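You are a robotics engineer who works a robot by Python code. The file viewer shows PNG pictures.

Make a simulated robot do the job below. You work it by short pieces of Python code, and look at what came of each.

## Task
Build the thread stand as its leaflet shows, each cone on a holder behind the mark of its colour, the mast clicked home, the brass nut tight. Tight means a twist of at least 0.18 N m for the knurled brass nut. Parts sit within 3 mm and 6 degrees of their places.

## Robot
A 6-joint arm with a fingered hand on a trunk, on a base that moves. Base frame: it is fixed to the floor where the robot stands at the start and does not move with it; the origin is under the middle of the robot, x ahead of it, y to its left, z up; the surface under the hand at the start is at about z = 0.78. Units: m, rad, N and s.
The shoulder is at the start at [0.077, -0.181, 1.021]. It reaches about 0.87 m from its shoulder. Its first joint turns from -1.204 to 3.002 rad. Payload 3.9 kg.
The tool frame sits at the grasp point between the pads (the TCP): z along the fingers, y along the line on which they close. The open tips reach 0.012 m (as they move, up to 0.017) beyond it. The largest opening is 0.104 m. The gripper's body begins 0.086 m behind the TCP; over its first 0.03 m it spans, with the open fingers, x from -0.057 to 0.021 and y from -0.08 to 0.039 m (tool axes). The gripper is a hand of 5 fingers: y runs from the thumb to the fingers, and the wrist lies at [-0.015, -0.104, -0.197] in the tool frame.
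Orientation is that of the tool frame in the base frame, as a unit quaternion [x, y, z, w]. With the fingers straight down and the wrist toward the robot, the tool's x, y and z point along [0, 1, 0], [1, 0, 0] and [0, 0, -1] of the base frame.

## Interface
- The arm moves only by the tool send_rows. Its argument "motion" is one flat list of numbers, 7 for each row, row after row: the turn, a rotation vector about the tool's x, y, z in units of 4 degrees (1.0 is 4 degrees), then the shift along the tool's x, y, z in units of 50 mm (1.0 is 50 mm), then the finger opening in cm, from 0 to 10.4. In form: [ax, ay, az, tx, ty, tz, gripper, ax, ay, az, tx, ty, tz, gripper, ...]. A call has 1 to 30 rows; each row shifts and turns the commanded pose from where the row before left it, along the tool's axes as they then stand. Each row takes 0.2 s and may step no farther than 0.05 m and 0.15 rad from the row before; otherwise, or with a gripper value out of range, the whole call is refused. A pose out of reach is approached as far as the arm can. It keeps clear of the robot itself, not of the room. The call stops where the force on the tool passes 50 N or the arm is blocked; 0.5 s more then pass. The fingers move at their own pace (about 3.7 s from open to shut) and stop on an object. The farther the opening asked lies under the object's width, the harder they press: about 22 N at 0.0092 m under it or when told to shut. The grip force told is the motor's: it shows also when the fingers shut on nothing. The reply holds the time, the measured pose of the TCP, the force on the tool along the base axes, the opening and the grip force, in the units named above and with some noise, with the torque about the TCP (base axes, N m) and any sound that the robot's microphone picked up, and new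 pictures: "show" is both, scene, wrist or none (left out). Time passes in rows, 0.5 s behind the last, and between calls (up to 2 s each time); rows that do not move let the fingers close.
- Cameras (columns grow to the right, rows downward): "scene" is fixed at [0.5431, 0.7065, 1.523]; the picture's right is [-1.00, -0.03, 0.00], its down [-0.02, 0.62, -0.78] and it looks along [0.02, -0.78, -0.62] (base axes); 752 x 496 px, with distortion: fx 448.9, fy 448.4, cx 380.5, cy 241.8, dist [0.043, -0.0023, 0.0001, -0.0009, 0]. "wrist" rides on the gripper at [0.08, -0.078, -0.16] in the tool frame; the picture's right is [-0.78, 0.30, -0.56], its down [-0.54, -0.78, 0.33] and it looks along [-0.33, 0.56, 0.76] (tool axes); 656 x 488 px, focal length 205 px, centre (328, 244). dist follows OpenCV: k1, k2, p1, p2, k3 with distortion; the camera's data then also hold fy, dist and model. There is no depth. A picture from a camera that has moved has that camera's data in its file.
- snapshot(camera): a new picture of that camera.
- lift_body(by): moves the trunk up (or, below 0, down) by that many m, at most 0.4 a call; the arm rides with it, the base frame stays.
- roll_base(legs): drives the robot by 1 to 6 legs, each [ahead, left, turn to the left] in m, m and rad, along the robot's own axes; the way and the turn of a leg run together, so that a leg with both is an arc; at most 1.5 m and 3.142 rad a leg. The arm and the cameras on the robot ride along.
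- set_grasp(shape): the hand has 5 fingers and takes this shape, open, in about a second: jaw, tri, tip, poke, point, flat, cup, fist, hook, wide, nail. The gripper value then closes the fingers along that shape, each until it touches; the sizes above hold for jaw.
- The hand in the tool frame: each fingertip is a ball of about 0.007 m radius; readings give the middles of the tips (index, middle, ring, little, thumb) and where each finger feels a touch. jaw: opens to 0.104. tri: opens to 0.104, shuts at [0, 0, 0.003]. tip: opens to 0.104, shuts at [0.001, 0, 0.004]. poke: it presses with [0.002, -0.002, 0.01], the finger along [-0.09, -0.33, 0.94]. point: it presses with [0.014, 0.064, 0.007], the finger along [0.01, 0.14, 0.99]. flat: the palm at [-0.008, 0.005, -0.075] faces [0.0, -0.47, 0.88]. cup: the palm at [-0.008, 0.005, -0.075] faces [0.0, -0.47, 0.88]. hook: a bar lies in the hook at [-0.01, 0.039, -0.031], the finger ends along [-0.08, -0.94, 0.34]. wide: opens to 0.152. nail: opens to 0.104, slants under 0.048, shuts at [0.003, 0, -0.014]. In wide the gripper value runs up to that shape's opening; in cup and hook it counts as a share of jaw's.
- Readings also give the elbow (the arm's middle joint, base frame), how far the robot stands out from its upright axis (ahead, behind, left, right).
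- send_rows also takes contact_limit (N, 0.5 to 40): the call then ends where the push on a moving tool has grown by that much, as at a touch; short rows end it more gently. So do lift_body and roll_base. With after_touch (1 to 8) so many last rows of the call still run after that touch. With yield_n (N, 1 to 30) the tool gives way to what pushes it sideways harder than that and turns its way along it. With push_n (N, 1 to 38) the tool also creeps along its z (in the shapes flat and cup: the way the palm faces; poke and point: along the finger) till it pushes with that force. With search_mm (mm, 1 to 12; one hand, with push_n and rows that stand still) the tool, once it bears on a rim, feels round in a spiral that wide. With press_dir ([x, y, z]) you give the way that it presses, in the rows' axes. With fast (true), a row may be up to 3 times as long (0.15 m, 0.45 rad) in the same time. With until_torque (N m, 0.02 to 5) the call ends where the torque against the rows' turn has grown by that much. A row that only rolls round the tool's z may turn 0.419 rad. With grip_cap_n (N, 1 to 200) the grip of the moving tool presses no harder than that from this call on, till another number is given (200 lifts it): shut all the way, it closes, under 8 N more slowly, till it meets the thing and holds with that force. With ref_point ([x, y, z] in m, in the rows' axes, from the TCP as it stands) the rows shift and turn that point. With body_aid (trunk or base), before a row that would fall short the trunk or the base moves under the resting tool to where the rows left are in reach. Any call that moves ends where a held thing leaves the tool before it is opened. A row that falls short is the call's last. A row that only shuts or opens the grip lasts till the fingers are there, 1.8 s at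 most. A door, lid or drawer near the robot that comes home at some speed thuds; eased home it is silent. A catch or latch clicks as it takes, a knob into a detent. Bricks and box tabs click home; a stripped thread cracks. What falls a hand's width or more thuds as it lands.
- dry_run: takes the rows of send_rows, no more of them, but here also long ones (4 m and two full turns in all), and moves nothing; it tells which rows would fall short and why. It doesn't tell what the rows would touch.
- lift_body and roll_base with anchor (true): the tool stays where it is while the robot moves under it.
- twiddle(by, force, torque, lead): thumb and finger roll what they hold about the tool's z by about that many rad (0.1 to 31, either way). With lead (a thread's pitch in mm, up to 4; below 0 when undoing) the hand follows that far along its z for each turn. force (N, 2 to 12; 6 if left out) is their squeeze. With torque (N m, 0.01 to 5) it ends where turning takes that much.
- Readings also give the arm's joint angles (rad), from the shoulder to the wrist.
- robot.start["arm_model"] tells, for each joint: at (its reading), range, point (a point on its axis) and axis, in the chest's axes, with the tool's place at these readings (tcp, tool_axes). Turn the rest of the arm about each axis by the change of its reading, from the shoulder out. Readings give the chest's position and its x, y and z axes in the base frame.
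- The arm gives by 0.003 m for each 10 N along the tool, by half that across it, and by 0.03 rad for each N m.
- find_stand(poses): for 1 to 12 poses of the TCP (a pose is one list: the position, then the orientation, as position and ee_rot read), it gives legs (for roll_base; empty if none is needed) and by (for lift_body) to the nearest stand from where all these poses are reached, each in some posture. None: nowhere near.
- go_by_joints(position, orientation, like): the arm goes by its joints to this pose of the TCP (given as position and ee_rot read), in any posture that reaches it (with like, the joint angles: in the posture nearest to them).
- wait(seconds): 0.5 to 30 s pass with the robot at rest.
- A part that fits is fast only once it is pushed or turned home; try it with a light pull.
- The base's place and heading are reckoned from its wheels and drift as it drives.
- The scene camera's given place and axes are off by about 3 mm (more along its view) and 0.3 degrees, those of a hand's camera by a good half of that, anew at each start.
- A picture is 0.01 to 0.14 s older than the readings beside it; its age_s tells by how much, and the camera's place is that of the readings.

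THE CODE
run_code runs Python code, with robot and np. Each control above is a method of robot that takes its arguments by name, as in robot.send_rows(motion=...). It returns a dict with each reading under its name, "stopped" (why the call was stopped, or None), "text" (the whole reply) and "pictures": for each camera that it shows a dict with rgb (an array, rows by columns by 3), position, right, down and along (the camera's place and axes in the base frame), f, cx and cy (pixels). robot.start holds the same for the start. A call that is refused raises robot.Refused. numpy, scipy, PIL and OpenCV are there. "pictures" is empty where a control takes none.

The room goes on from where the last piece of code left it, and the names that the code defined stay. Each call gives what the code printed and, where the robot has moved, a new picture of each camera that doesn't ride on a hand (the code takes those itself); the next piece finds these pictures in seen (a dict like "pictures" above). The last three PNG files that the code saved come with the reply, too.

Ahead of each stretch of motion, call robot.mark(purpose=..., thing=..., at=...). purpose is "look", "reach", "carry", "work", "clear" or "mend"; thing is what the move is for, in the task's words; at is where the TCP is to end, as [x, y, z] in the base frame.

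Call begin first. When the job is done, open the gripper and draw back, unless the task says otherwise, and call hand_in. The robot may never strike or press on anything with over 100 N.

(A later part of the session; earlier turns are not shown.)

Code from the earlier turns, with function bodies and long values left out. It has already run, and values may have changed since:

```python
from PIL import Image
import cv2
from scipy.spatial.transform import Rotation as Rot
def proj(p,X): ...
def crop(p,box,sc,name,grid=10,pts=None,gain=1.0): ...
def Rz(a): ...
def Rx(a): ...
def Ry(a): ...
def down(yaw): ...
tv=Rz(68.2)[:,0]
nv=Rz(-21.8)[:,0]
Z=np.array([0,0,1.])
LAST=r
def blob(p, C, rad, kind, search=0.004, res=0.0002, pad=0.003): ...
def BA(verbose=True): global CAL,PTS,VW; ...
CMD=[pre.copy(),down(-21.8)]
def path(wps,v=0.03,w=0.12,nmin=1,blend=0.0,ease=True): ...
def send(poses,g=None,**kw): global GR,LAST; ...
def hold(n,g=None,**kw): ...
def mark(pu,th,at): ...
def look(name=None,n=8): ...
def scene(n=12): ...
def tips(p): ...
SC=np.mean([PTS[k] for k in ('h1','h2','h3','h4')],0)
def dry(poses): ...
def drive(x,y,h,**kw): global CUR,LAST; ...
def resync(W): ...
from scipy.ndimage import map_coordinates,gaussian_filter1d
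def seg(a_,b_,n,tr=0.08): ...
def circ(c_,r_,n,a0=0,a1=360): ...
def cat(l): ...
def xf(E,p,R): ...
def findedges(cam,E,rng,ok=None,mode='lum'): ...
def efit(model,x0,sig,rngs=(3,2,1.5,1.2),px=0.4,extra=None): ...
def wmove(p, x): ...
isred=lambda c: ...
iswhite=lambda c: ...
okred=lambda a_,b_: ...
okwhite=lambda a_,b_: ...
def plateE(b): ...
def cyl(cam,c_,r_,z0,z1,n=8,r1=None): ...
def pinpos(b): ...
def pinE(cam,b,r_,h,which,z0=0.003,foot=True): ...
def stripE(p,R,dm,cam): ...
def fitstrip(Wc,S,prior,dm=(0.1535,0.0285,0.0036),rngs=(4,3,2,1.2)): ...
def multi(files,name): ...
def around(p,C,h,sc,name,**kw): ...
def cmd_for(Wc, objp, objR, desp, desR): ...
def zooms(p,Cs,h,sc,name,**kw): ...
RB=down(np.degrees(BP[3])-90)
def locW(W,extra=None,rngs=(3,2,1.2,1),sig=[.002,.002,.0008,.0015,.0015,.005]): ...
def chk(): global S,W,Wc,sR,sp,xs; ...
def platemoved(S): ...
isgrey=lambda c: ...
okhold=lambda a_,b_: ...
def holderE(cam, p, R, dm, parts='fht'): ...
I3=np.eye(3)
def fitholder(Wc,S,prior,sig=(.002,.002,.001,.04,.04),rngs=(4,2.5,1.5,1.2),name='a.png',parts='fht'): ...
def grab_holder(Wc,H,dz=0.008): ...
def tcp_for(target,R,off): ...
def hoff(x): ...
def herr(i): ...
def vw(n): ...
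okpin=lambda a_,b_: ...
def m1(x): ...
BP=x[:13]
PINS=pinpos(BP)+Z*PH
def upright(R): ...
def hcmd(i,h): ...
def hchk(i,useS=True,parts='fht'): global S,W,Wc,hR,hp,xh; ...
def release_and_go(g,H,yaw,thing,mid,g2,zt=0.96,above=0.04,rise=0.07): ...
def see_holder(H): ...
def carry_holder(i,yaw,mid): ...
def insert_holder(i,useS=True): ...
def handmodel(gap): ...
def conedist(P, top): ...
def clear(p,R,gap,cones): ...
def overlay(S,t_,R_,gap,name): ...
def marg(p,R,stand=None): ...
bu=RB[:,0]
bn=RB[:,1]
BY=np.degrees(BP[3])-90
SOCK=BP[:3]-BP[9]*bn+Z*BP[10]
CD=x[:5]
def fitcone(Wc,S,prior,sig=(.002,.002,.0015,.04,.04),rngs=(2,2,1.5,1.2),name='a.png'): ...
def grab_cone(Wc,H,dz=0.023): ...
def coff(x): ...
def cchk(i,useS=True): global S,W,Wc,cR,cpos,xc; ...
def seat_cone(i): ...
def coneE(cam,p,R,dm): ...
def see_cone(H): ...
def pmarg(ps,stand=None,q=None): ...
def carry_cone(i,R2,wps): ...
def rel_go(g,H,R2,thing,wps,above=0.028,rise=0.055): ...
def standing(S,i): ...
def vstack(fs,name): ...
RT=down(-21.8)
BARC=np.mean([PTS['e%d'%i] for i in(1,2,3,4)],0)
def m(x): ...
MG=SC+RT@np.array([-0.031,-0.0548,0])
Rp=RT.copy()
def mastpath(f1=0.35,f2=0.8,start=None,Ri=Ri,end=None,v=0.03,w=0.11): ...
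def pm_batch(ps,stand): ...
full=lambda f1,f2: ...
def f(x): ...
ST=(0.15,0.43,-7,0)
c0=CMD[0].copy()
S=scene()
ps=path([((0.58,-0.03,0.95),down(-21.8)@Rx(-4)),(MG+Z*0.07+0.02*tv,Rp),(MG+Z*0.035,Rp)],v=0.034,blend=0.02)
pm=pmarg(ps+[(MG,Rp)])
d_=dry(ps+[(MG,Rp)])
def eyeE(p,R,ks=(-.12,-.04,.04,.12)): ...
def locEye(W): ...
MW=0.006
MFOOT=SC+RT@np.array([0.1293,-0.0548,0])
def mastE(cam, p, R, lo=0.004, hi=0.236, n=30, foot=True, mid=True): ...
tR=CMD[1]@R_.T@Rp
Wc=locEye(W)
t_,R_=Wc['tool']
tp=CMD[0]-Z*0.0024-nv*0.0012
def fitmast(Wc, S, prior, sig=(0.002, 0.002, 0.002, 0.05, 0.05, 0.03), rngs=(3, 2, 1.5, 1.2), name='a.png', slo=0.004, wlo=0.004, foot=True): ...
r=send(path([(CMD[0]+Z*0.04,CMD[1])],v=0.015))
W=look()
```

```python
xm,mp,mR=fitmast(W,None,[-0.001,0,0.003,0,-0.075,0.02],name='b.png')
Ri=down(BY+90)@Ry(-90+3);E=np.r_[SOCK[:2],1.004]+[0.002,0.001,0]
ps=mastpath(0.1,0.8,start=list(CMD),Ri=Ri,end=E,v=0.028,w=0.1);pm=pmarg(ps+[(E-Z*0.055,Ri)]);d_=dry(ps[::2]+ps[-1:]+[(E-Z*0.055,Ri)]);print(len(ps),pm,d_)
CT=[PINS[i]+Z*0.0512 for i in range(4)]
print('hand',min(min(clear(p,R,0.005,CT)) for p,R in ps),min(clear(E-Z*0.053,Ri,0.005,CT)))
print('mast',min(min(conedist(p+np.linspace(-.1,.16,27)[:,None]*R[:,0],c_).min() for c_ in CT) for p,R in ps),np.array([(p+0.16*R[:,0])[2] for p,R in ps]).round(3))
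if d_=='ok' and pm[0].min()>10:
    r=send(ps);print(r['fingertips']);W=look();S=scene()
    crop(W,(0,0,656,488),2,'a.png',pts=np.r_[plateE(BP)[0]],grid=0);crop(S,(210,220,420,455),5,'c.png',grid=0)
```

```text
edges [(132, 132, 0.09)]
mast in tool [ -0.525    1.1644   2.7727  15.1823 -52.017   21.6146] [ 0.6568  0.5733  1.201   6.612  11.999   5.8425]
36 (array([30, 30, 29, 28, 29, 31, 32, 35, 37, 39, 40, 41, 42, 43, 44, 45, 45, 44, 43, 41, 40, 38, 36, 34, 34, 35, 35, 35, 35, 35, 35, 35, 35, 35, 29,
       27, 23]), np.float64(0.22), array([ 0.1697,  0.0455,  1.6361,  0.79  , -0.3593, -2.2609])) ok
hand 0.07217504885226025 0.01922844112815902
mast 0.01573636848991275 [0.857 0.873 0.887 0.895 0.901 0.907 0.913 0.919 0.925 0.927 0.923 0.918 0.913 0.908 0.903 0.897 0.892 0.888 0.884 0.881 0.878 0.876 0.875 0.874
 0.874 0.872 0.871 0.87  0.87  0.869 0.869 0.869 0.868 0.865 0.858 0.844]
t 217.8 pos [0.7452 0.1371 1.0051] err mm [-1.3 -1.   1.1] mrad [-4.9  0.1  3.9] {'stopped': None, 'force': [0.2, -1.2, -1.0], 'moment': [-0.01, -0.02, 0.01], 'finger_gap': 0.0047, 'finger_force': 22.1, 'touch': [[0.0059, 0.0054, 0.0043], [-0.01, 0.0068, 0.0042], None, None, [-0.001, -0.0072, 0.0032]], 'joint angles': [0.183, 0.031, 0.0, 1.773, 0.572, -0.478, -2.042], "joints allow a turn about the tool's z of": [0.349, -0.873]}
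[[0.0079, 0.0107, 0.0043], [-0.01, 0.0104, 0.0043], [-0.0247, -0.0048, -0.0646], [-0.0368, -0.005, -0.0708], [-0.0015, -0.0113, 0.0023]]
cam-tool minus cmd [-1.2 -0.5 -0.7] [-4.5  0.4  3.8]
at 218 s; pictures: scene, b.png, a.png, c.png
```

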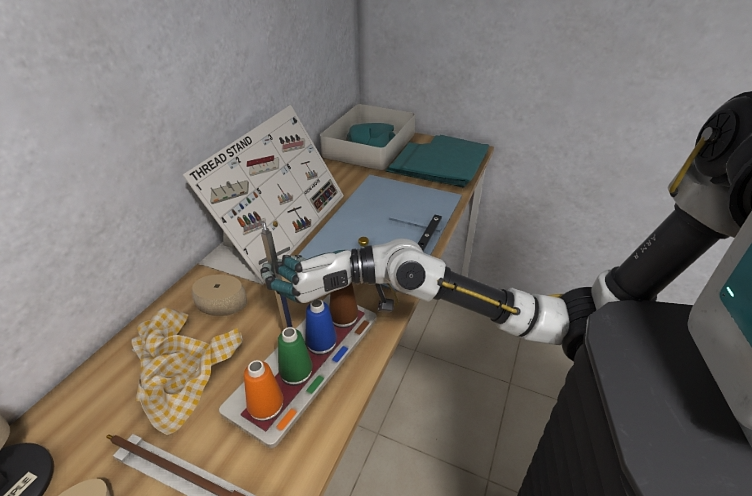

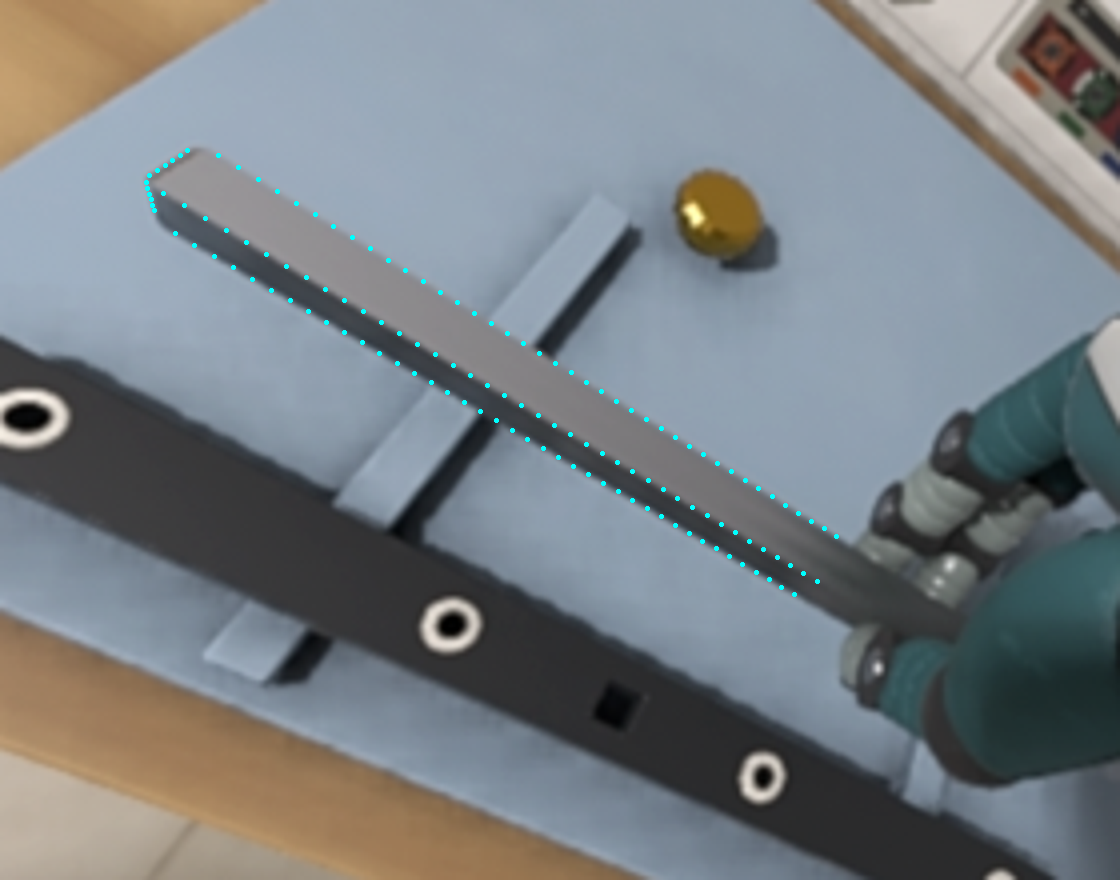

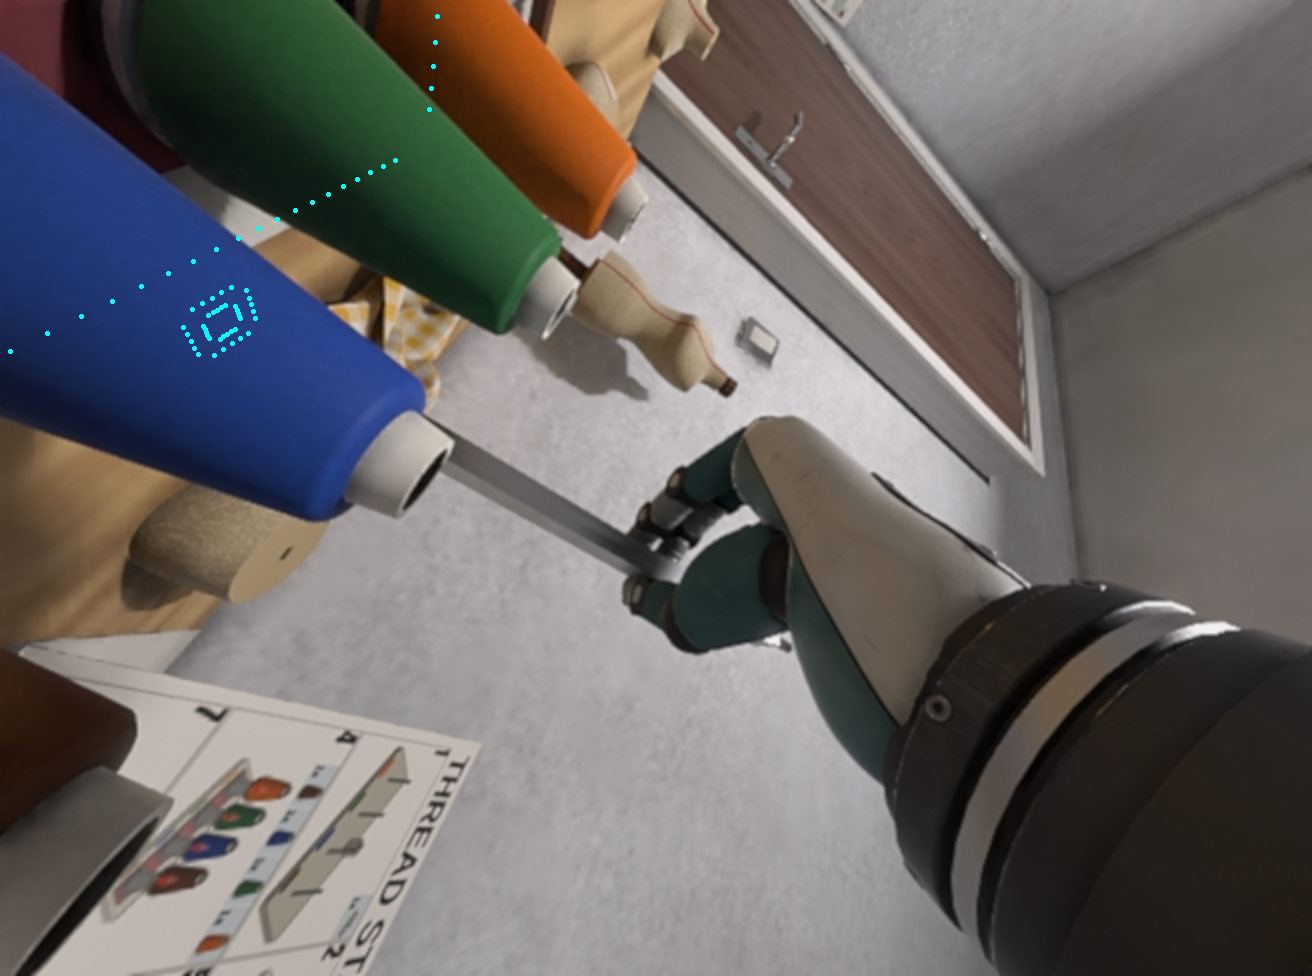

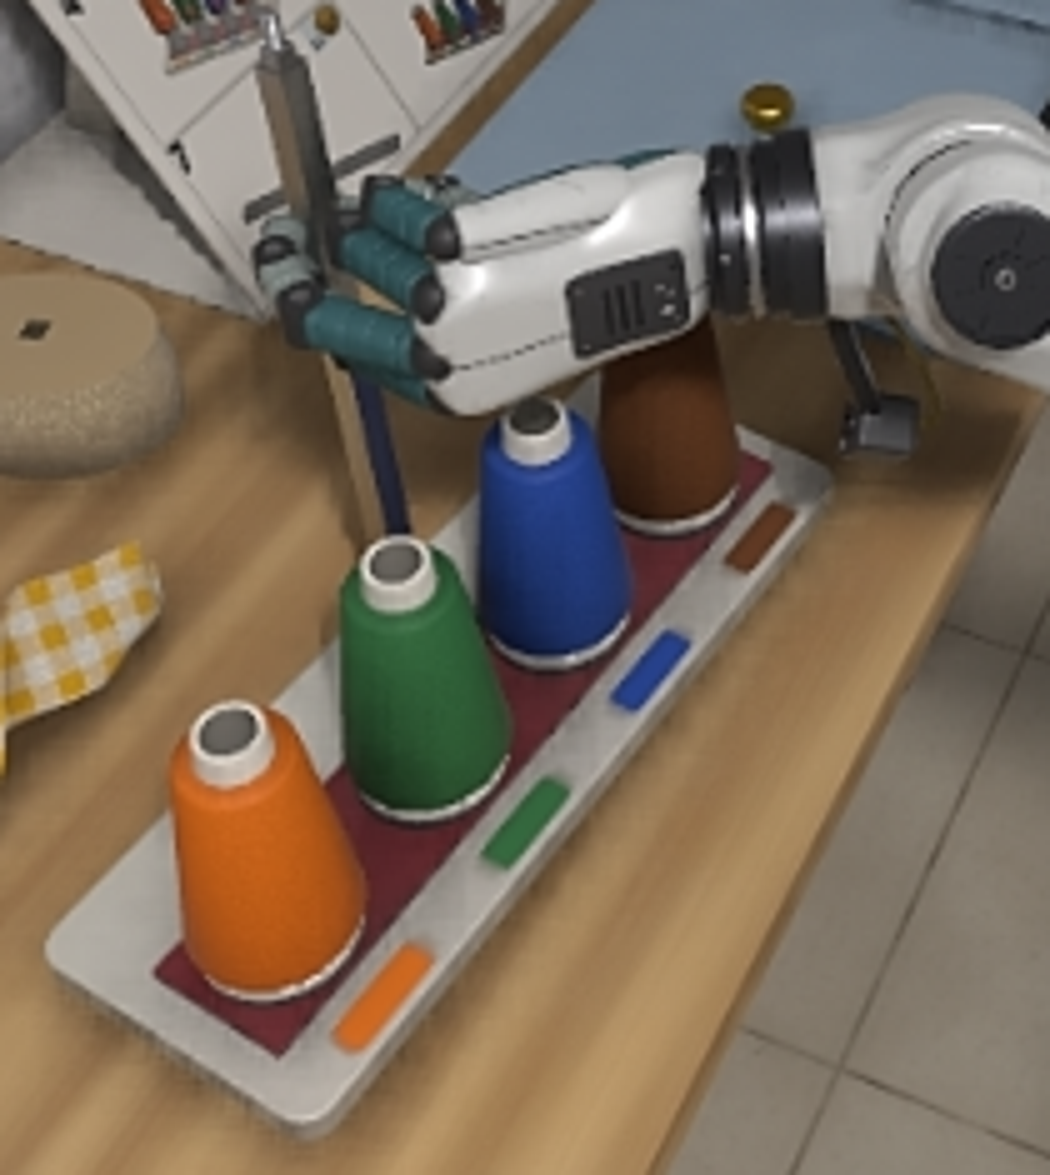

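```python
COFF=np.array([[0.6,-0.5],[0.0,-0.7],[-0.7,-0.45],[0.55,0.75]])/1000
def silh(cam,p,r0,r1,z0,z1,n):
    c_=cam['position']-p;a_=np.degrees(np.arctan2(c_[1],c_[0]));rho=np.hypot(*c_[:2]);k=(r1-r0)/(z0-z1)
    ph=np.degrees(np.arccos(np.clip((r0-k*(c_[2]-z0))/rho,-1,1)))
    return cat([seg(p+Rz(a_+s*ph)[:,0]*r0+Z*z0,p+Rz(a_+s*ph)[:,0]*r1+Z*z1,n,0) for s in(1,-1)])
def visible(cam,E,Wc=None,pad=0.003):
    u=np.linspace(0.02,0.98,160)[None,:,None];L=np.minimum(1,0.3/np.linalg.norm(cam['position']-E[0],axis=1))[:,None,None]
    P=(E[0][:,None]+u*L*(cam['position']-E[0])[:,None]).reshape(-1,3);d=np.min([conedist(P,c_) for c_ in CT],0)
    if Wc is not None:
        C=handmodel(0.005);Q=Wc['tool'][0]+C[:,:3]@Wc['tool'][1].T
        for q_,r_ in zip(Q,C[:,3]): d=np.minimum(d,np.linalg.norm(P-q_,axis=1)-r_-0.003)
    return d.reshape(len(E[0]),-1).min(1)>pad
def sub(E,k): return E[0][k],E[1][k]
XW=np.array([-0.002,-0.001,0,0,0,0.002])
def mfit(W,S,prior,rngs=(4,3,2,1.5,1.2)):
    def un(x):
        Wc=wmove(W,x[6:12]);t_,R_=Wc['tool'];R=R_@Rot.from_rotvec(x[3:6]).as_matrix();return Wc,t_+R_@x[:3]+0.16*R[:,0],R
    x0=np.r_[prior,XW,COFF.ravel(),0,0,0,0];Wc,p,R=un(x0)
    kw=visible(Wc,mastE(Wc,p,R,0.004,0.145,70,False));ks=visible(S,mastE(S,p,R,0.004,0.236,70,False),Wc)
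    def m(x):
        Wc,p,R=un(x);cs=[CT[i]+np.r_[x[12+2*i:14+2*i],0] for i in range(4)]
        Ew=cat([silh(Wc,cs[i],CD[2]+x[20],CD[3]+x[21],-0.02,-0.095,14) for i in(1,2,3)]+[silh(Wc,cs[i],0.0122+x[22],0.013+x[23],-0.002,-0.008,4) for i in(1,2,3)])
        return [(Wc,sub(mastE(Wc,p,R,0.004,0.145,70,False),kw),None,'rgb'),(S,sub(mastE(S,p,R,0.004,0.236,70,False),ks),None),(Wc,Ew,None,'rgb'),(S,cat([coneE(S,c_,I3,CD) for c_ in cs]),None,'rgb')]
    x,sd=efit(m,x0,[.0007,.001,.001,.03,.04,.02]+[.003,.003,.0015,.002,.002,.004]+[.0004]*8+[.0006]*4,rngs);print('mast',x[:6]*1000,sd[:6]*1000,'loc',x[6:12]*1000,'cones',x[12:]*1000)
    Wc,p,R=un(x);M=m(x)
    crop(Wc,(0,0,380,320),3,'/tmp/t0.bmp',pts=np.r_[M[0][1][0],M[2][1][0]],gain=1.3,grid=0);around(S,p-0.12*R[:,0],60,8,'/tmp/t1.bmp',pts=M[1][1][0],gain=1.2,grid=0)
    Image.open('/tmp/t1.bmp').crop((300,0,660,960)).save('/tmp/t1.bmp');multi(['/tmp/t0.bmp','/tmp/t1.bmp'],'a.png')
    print('foot-socket (u,n,-z)',(p-SOCK)@RB*1000,'turn mrad',Rot.from_matrix(R@RM.T).as_rotvec()@RB*1000)
    return x,Wc,p,R
RM=down(BY+90)@Ry(-90)
x,Wc,mp,mR=mfit(W,S,[-0.0005,0.0008,0.003,0.02,-0.03,0.01])
```

```text
edges [(125, 127, 0.1), (95, 106, 0.4), (83, 108, 0.16), (246, 280, 0.11)]
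mast [ -0.4918   0.8749   2.766   49.3109 -74.0047  14.2802] [0.6993 0.2189 0.4658 6.8469 2.3401 1.4291] loc [-3.2506 -4.3236 -0.7843  1.4342  0.5997  5.0765] cones [ 0.8527 -0.56    0.1813 -0.7911 -0.6181 -0.5512  0.6108  0.5634  0.1651  0.6722  0.1314  0.0804]
foot-socket (u,n,-z) [ -2.1112   6.1158 -15.3242] turn mrad [-22.3258   9.9594  40.7758]
at 218 s; pictures: a.png
```

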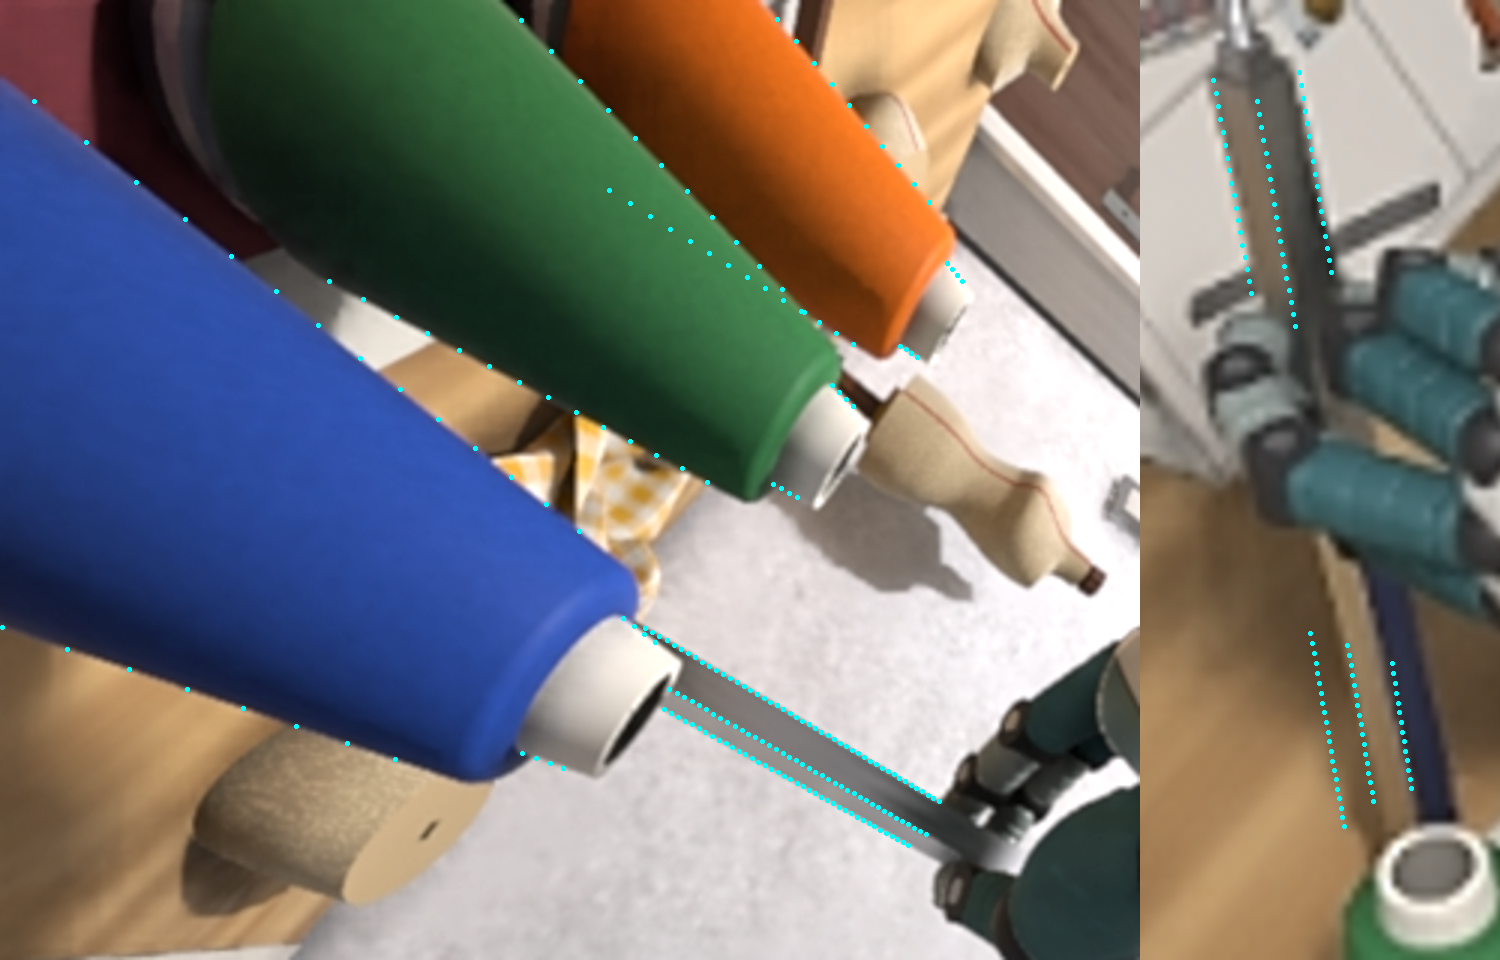

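```python
XW=x[6:12].copy()
x,Wc,mp,mR=mfit(W,S,[-0.0005,0.0014,0.0038,0.04,-0.022,-0.01],rngs=(1.5,1.5,1,1))
```

```text
edges [(118, 118, 0.09), (34, 108, 0.16), (82, 108, 0.13), (249, 280, 0.1)]
mast [ -0.503    1.5264   4.0915  48.7964 -27.5814  -9.3738] [0.6999 0.2207 0.4637 6.9159 4.5331 2.3908] loc [-3.9259 -4.6825 -1.5651  2.1631  0.9993  3.6633] cones [ 0.8423 -0.5041  0.1946 -0.9863 -0.6259 -0.5588  0.6053  0.5768  0.2404  0.6441  0.0764  0.0404]
foot-socket (u,n,-z) [ -5.6869  -0.5751 -14.4973] turn mrad [ 24.7234 -13.4331  41.1359]
at 218 s; pictures: a.png
```

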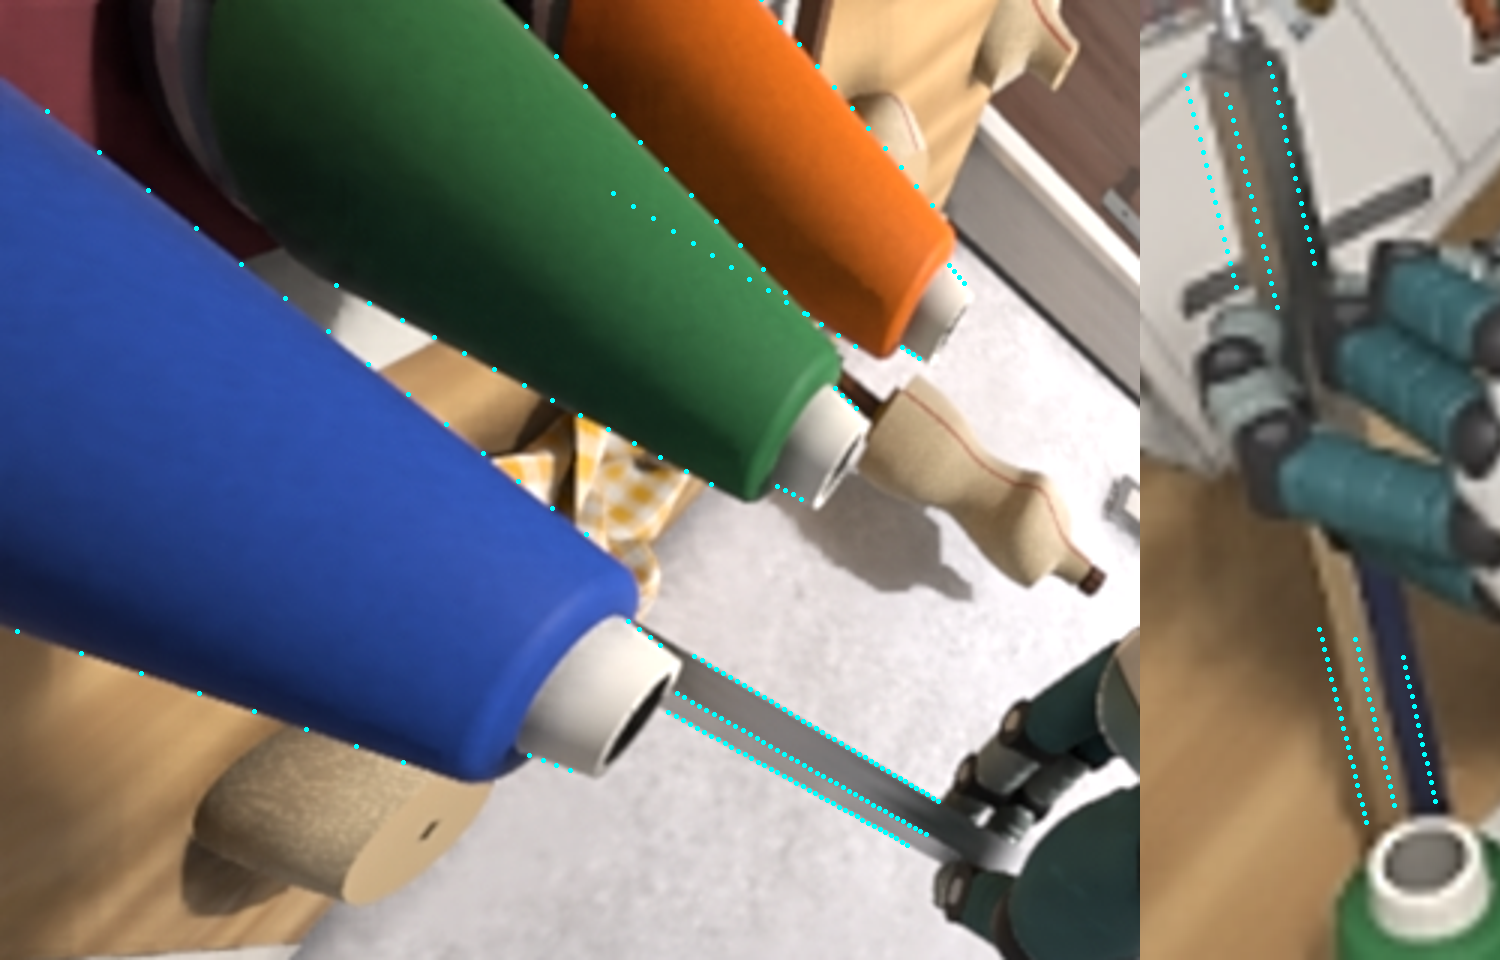

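```python
def coarse(S,Wc,p,R):
    g=S['rgb'].astype(np.float32)@np.float32([.3,.59,.11]);gx=np.abs(cv2.Sobel(g,cv2.CV_32F,1,0,ksize=3))
    v=p-Wc['position'];v[2]=0;v/=np.linalg.norm(v);E=mastE(S,p,R,0.004,0.236,70,False);P=E[0][visible(S,E,Wc)];h=(P[:,2]-p[2]-0.16)[:,None];out=[]
    for a_ in np.arange(-.012,.012,.0004):
        for b_ in np.arange(-.08,.08,.003):
            uv=proj(S,P+v*(a_+b_*h));out.append((np.sqrt(map_coordinates(gx,uv.T[::-1],order=1)).mean(),a_,b_))
    _,a_,b_=max(out);print('coarse',max(out));return v*a_,np.cross(Z,v)*b_
dv,dw=coarse(S,Wc,mp,mR)
pr=x[:6].copy();R_=Wc['tool'][1];pr[3:6]+=dw@R_;pr[:3]+=0.3*dv@R_;XW=x[6:12].copy();XW[:3]+=0.7*dv;XW[3:]=[0,0,0.003]
x,Wc,mp,mR=mfit(W,S,pr,rngs=(2,1.5,1,1))
```

```text
coarse (np.float32(13.751451), np.float64(-0.0032000000000000153), np.float64(0.0010000000000000703))
edges [(116, 116, 0.09), (105, 107, 0.1), (83, 108, 0.19), (250, 280, 0.1)]
mast [ -0.4505   0.8949   2.6699  45.6929 -25.9043 -10.6922] [0.6999 0.2206 0.4636 6.4933 2.2433 1.3708] loc [-5.6102 -5.0016 -2.2702  1.9285 -0.6462 -1.2352] cones [ 0.8406 -0.5173  0.1575 -1.2297 -0.6657 -0.4597  0.5908  0.609   0.3045  0.654   0.1208  0.0354]
foot-socket (u,n,-z) [ -7.5332  -3.3296 -13.8226] turn mrad [ 24.9069 -13.9763  42.9044]
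at 218 s; pictures: a.png
```

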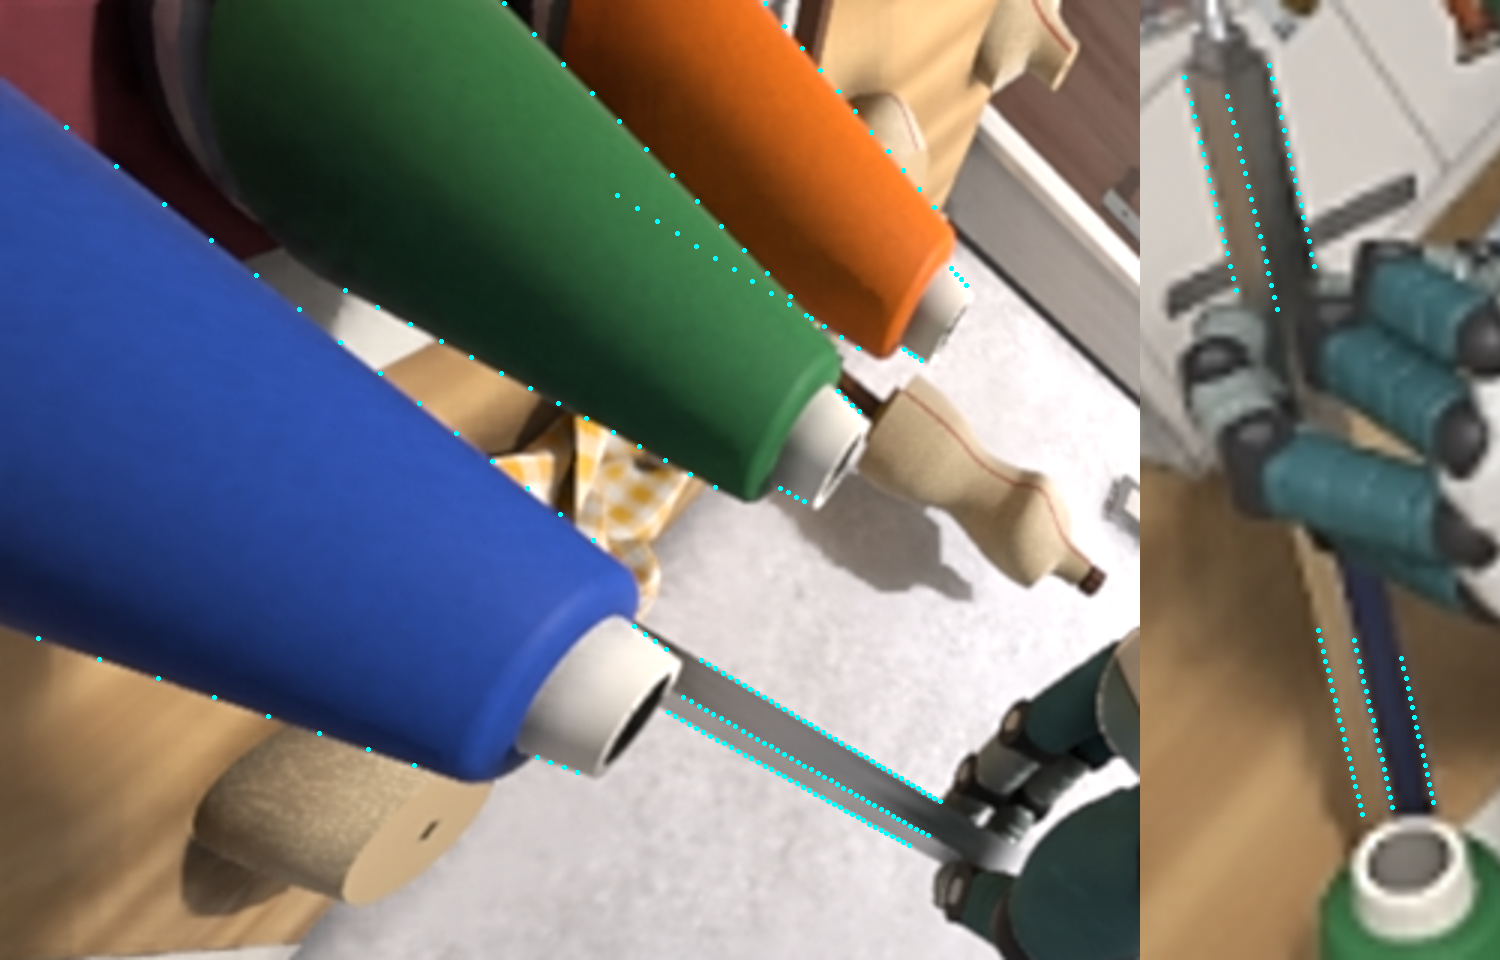

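```python
RM2=Rot.from_rotvec(-Z*0.008).as_matrix()@RM
tp,tR=cmd_for(Wc,mp,mR,SOCK+Z*0.004,RM2)
r=send(path([(tp+Z*0.004,tR),(tp,tR)],v=0.005,w=0.03,ease=False))
def mchk():
    global W,S,x,Wc,mp,mR,XW
    W=look();S=scene();XW=np.r_[x[6:9],0.001,0,0.001];x,Wc,mp,mR=mfit(W,S,np.r_[-0.0005,x[1:6]],rngs=(2.5,2,1.5,1,1))
mchk()
```

```text
t 218.8 pos [0.7467 0.1407 0.9954] err mm [-1.8 -2.4  1.2] mrad [-0.9 -4.6 -4.7] {'stopped': None, 'force': [0.2, 0.0, -0.6], 'moment': [0.0, -0.02, 0.0], 'finger_gap': 0.0047, 'finger_force': 22.5, 'touch': [[0.0065, 0.0049, 0.0043], [-0.0101, 0.0063, 0.0039], None, None, [-0.0012, -0.0069, 0.0032]], 'joint angles': [0.175, 0.049, 0.0, 1.747, 0.724, -0.436, -2.173], "joints allow a turn about the tool's z of": [0.349, -0.873]}
cam-tool minus cmd [-1.5 -0.9 -0.1] [ 0.9 -2.6 -1.8]
edges [(94, 94, 0.1), (94, 97, 0.1), (87, 108, 0.17), (229, 280, 0.11)]
mast [ -0.4953   0.7485   2.2511  43.0222 -27.4768 -11.8969] [0.6999 0.2252 0.4718 7.2239 2.5219 1.7535] loc [-4.9381 -3.8424 -3.1159  0.7831 -1.2667 -0.6354] cones [ 0.7686 -0.3873  0.151  -1.1277 -0.6463 -0.4386  0.6043  0.5758  0.2975  0.707   0.0248 -0.0082]
foot-socket (u,n,-z) [ 1.3281 -0.0221 -3.792 ] turn mrad [-2.6258  4.3218 10.3268]
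at 219 s; pictures: scene, a.png
```

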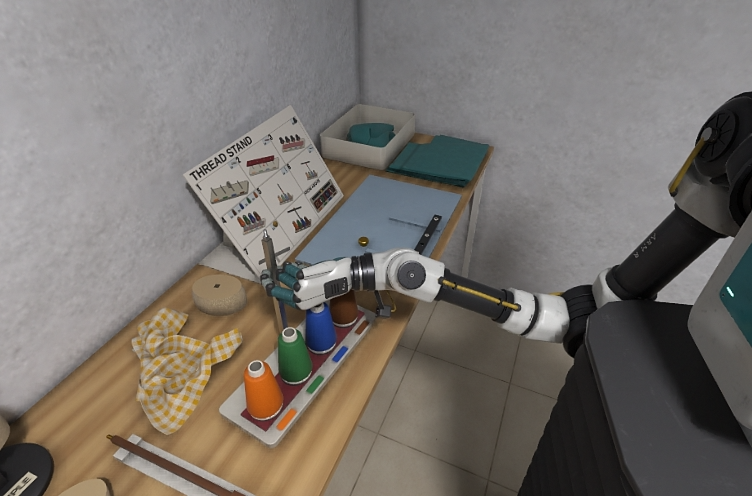

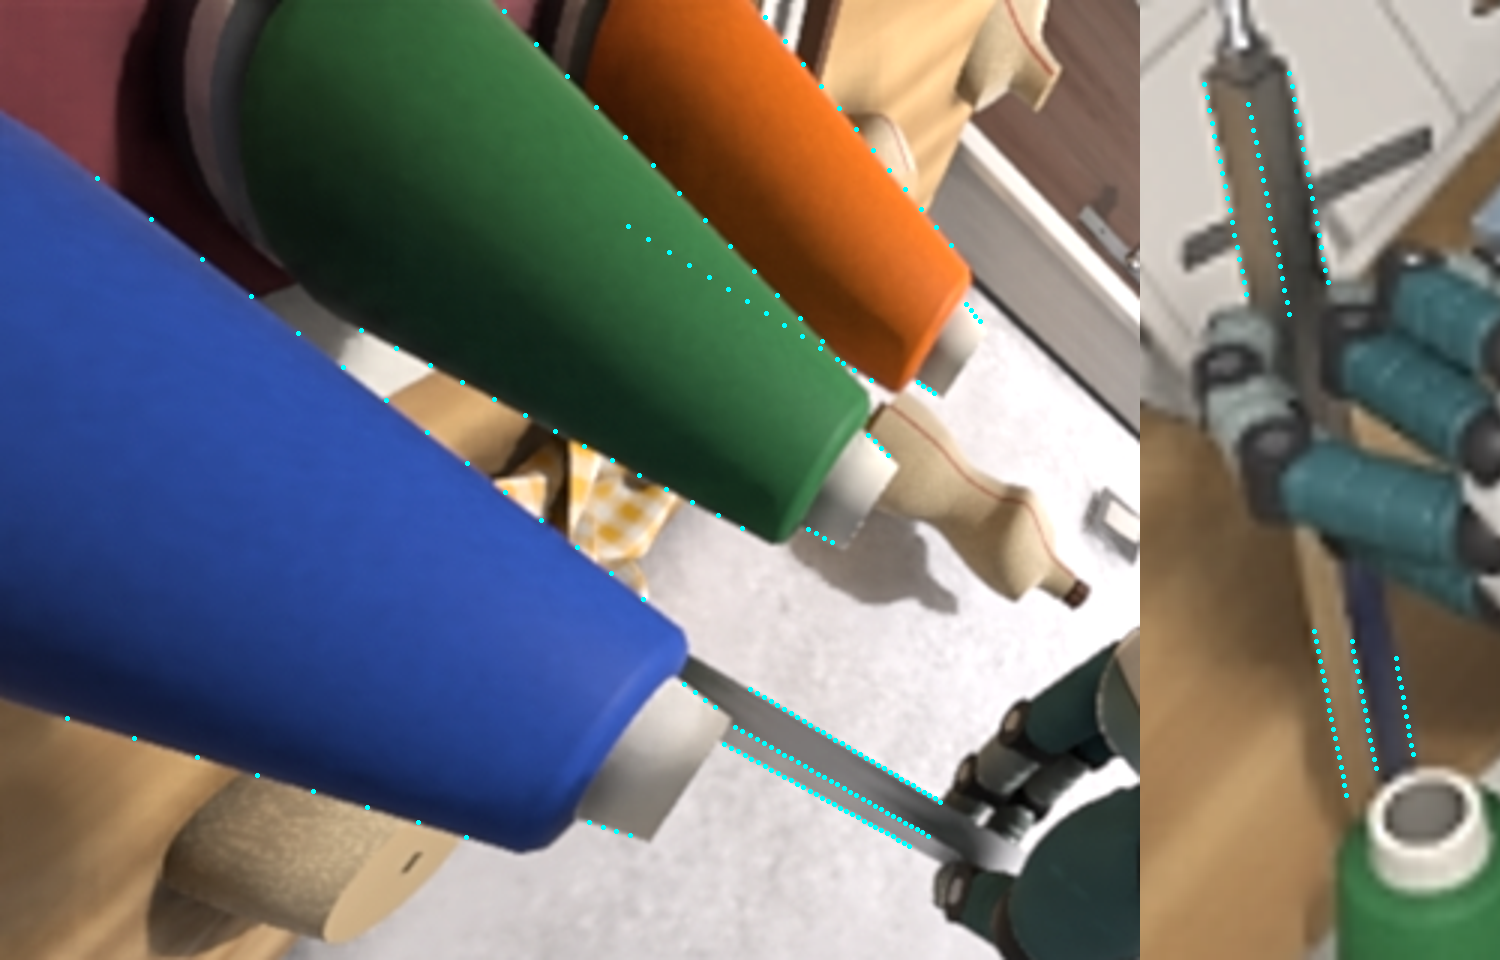

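```python
tp=CMD[0]-0.0012*bu;z0=CMD[0][2]
r=send([(tp-Z*k,CMD[1]) for k in(0.001,0.0025,0.004,0.0055,0.0075,0.010,0.013,0.016)],contact_limit=3)
mchk()
```

```text
t 220.3 pos [0.7459 0.1421 0.9921] err mm [0. 0. 0.] mrad [0. 0. 0.] {'stopped': "stopped in row 5: the force on the tool changed by as much as was asked; the commanded pose now lies on the row's line, as far along as the tool got", 'force': [0.9, 1.0, -0.3], 'moment': [0.18, -0.15, 0.01], 'finger_gap': 0.003, 'finger_force': 22.3, 'touch': [[0.0139, 0.0034, 0.0039], [-0.0077, 0.0041, 0.0048], None, None, [0.001, -0.0071, 0.0031]], 'joint angles': [0.171, 0.054, 0.0, 1.744, 0.745, -0.426, -2.185], "joints allow a turn about the tool's z of": [0.175, -0.873], 'stopped in row 5': "the force on the tool changed by as much as was asked; the commanded pose now lies on the row's line, as far along as the tool got"}
cam-tool minus cmd [ 1.1  0.3 -1.1] [-0.4  0.7 -0.8]
edges [(89, 90, 0.1), (91, 94, 0.1), (85, 108, 0.12), (227, 280, 0.19)]
mast [ -0.523   -1.169    2.4805  -2.5955 -29.1697 -21.1235] [0.6998 0.2134 0.4799 7.5482 2.4868 1.7344] loc [-5.6462 -4.6876 -3.559   1.8784 -0.9575  1.1805] cones [ 0.6534 -0.2397  0.22   -1.5085 -0.5768 -0.5936  0.5876  0.6123  0.2059  0.5431 -0.1068 -0.1231]
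foot-socket (u,n,-z) [-1.7034  0.3982 -0.2903] turn mrad [ -5.8215   2.4605 -37.9169]
at 220 s; pictures: scene, a.png
```

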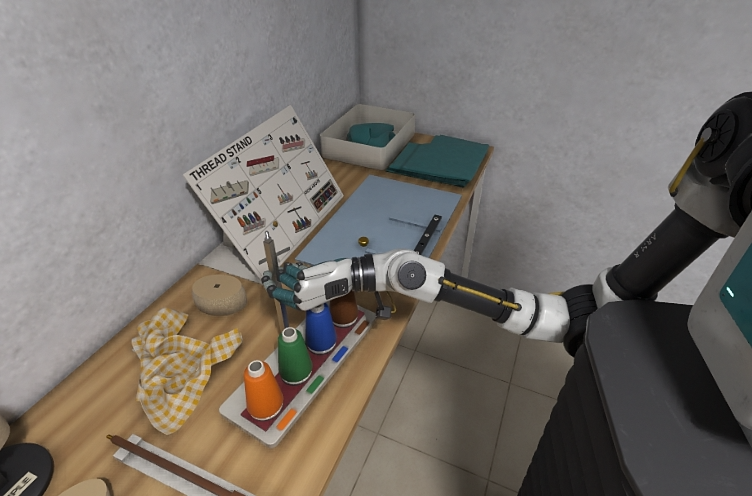

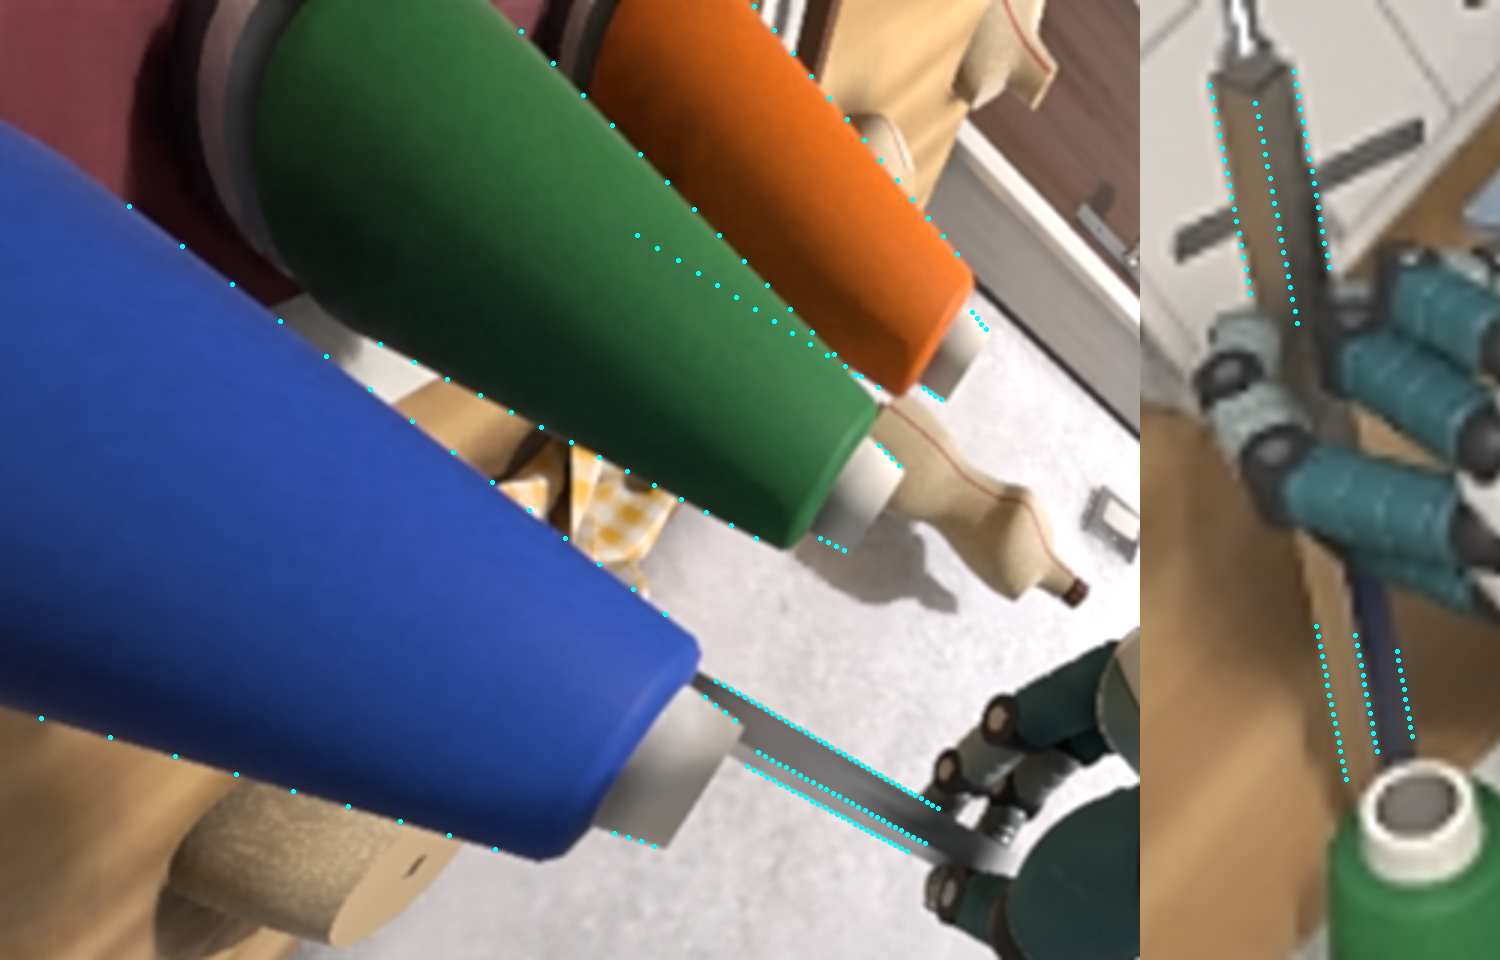

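```python
def ft(r=None):
    r=r or LAST;F=np.array(r.get('mean force',r['force']));M=np.array(r['moment']);print('F(u,n,-z)',(F@RB).round(2),'foot force from moment',(np.array([-M[1],M[0],0])@RB/0.16).round(2),'Mz',M[2],r['fingertips'][:2],r['fingertips'][4])
tp=CMD[0]+0.0022*bu+0.0002*bn
r=send([(tp,CMD[1])]*2);ft();mchk()
```

```text
t 220.8 pos [0.7468 0.1433 0.9938] err mm [-0.4 -0.6  1.7] mrad [-7.2  6.2 -0.2] {'stopped': None, 'force': [0.2, -0.2, -0.3], 'moment': [0.06, -0.06, 0.01], 'finger_gap': 0.0031, 'finger_force': 22.1, 'touch': [[0.0111, 0.0033, 0.0036], [-0.0096, 0.0037, 0.0044], None, None, [-0.0001, -0.0083, 0.0033]], 'joint angles': [0.176, 0.045, 0.0, 1.74, 0.723, -0.436, -2.18], "joints allow a turn about the tool's z of": [0.175, -0.873]}
F(u,n,-z) [-0.08  0.27  0.3 ] foot force from moment [0.51 0.14 0.  ] Mz 0.01 [[0.0116, 0.0072, 0.0038], [-0.0097, 0.0096, 0.0048]] [0.0003, -0.0132, 0.003]
cam-tool minus cmd [ 1.4  0.6 -1.6] [-7.6  9.5 -1.4]
edges [(89, 89, 0.1), (84, 89, 0.1), (86, 108, 0.18), (233, 280, 0.16)]
mast [ -0.499   -0.973    2.6416   3.5568 -24.8692 -31.3207] [0.6997 0.2121 0.4755 7.6391 2.5736 1.762 ] loc [-5.8767 -4.7247 -3.826   1.0931 -1.3682  0.9568] cones [ 0.5207 -0.0556  0.2734 -1.4895 -0.581  -0.6174  0.5933  0.6016  0.16    0.5445 -0.1307 -0.1828]
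foot-socket (u,n,-z) [-2.5313 -0.4468  0.4931] turn mrad [  1.8789 -18.891  -31.1086]
at 221 s; pictures: scene, a.png
```

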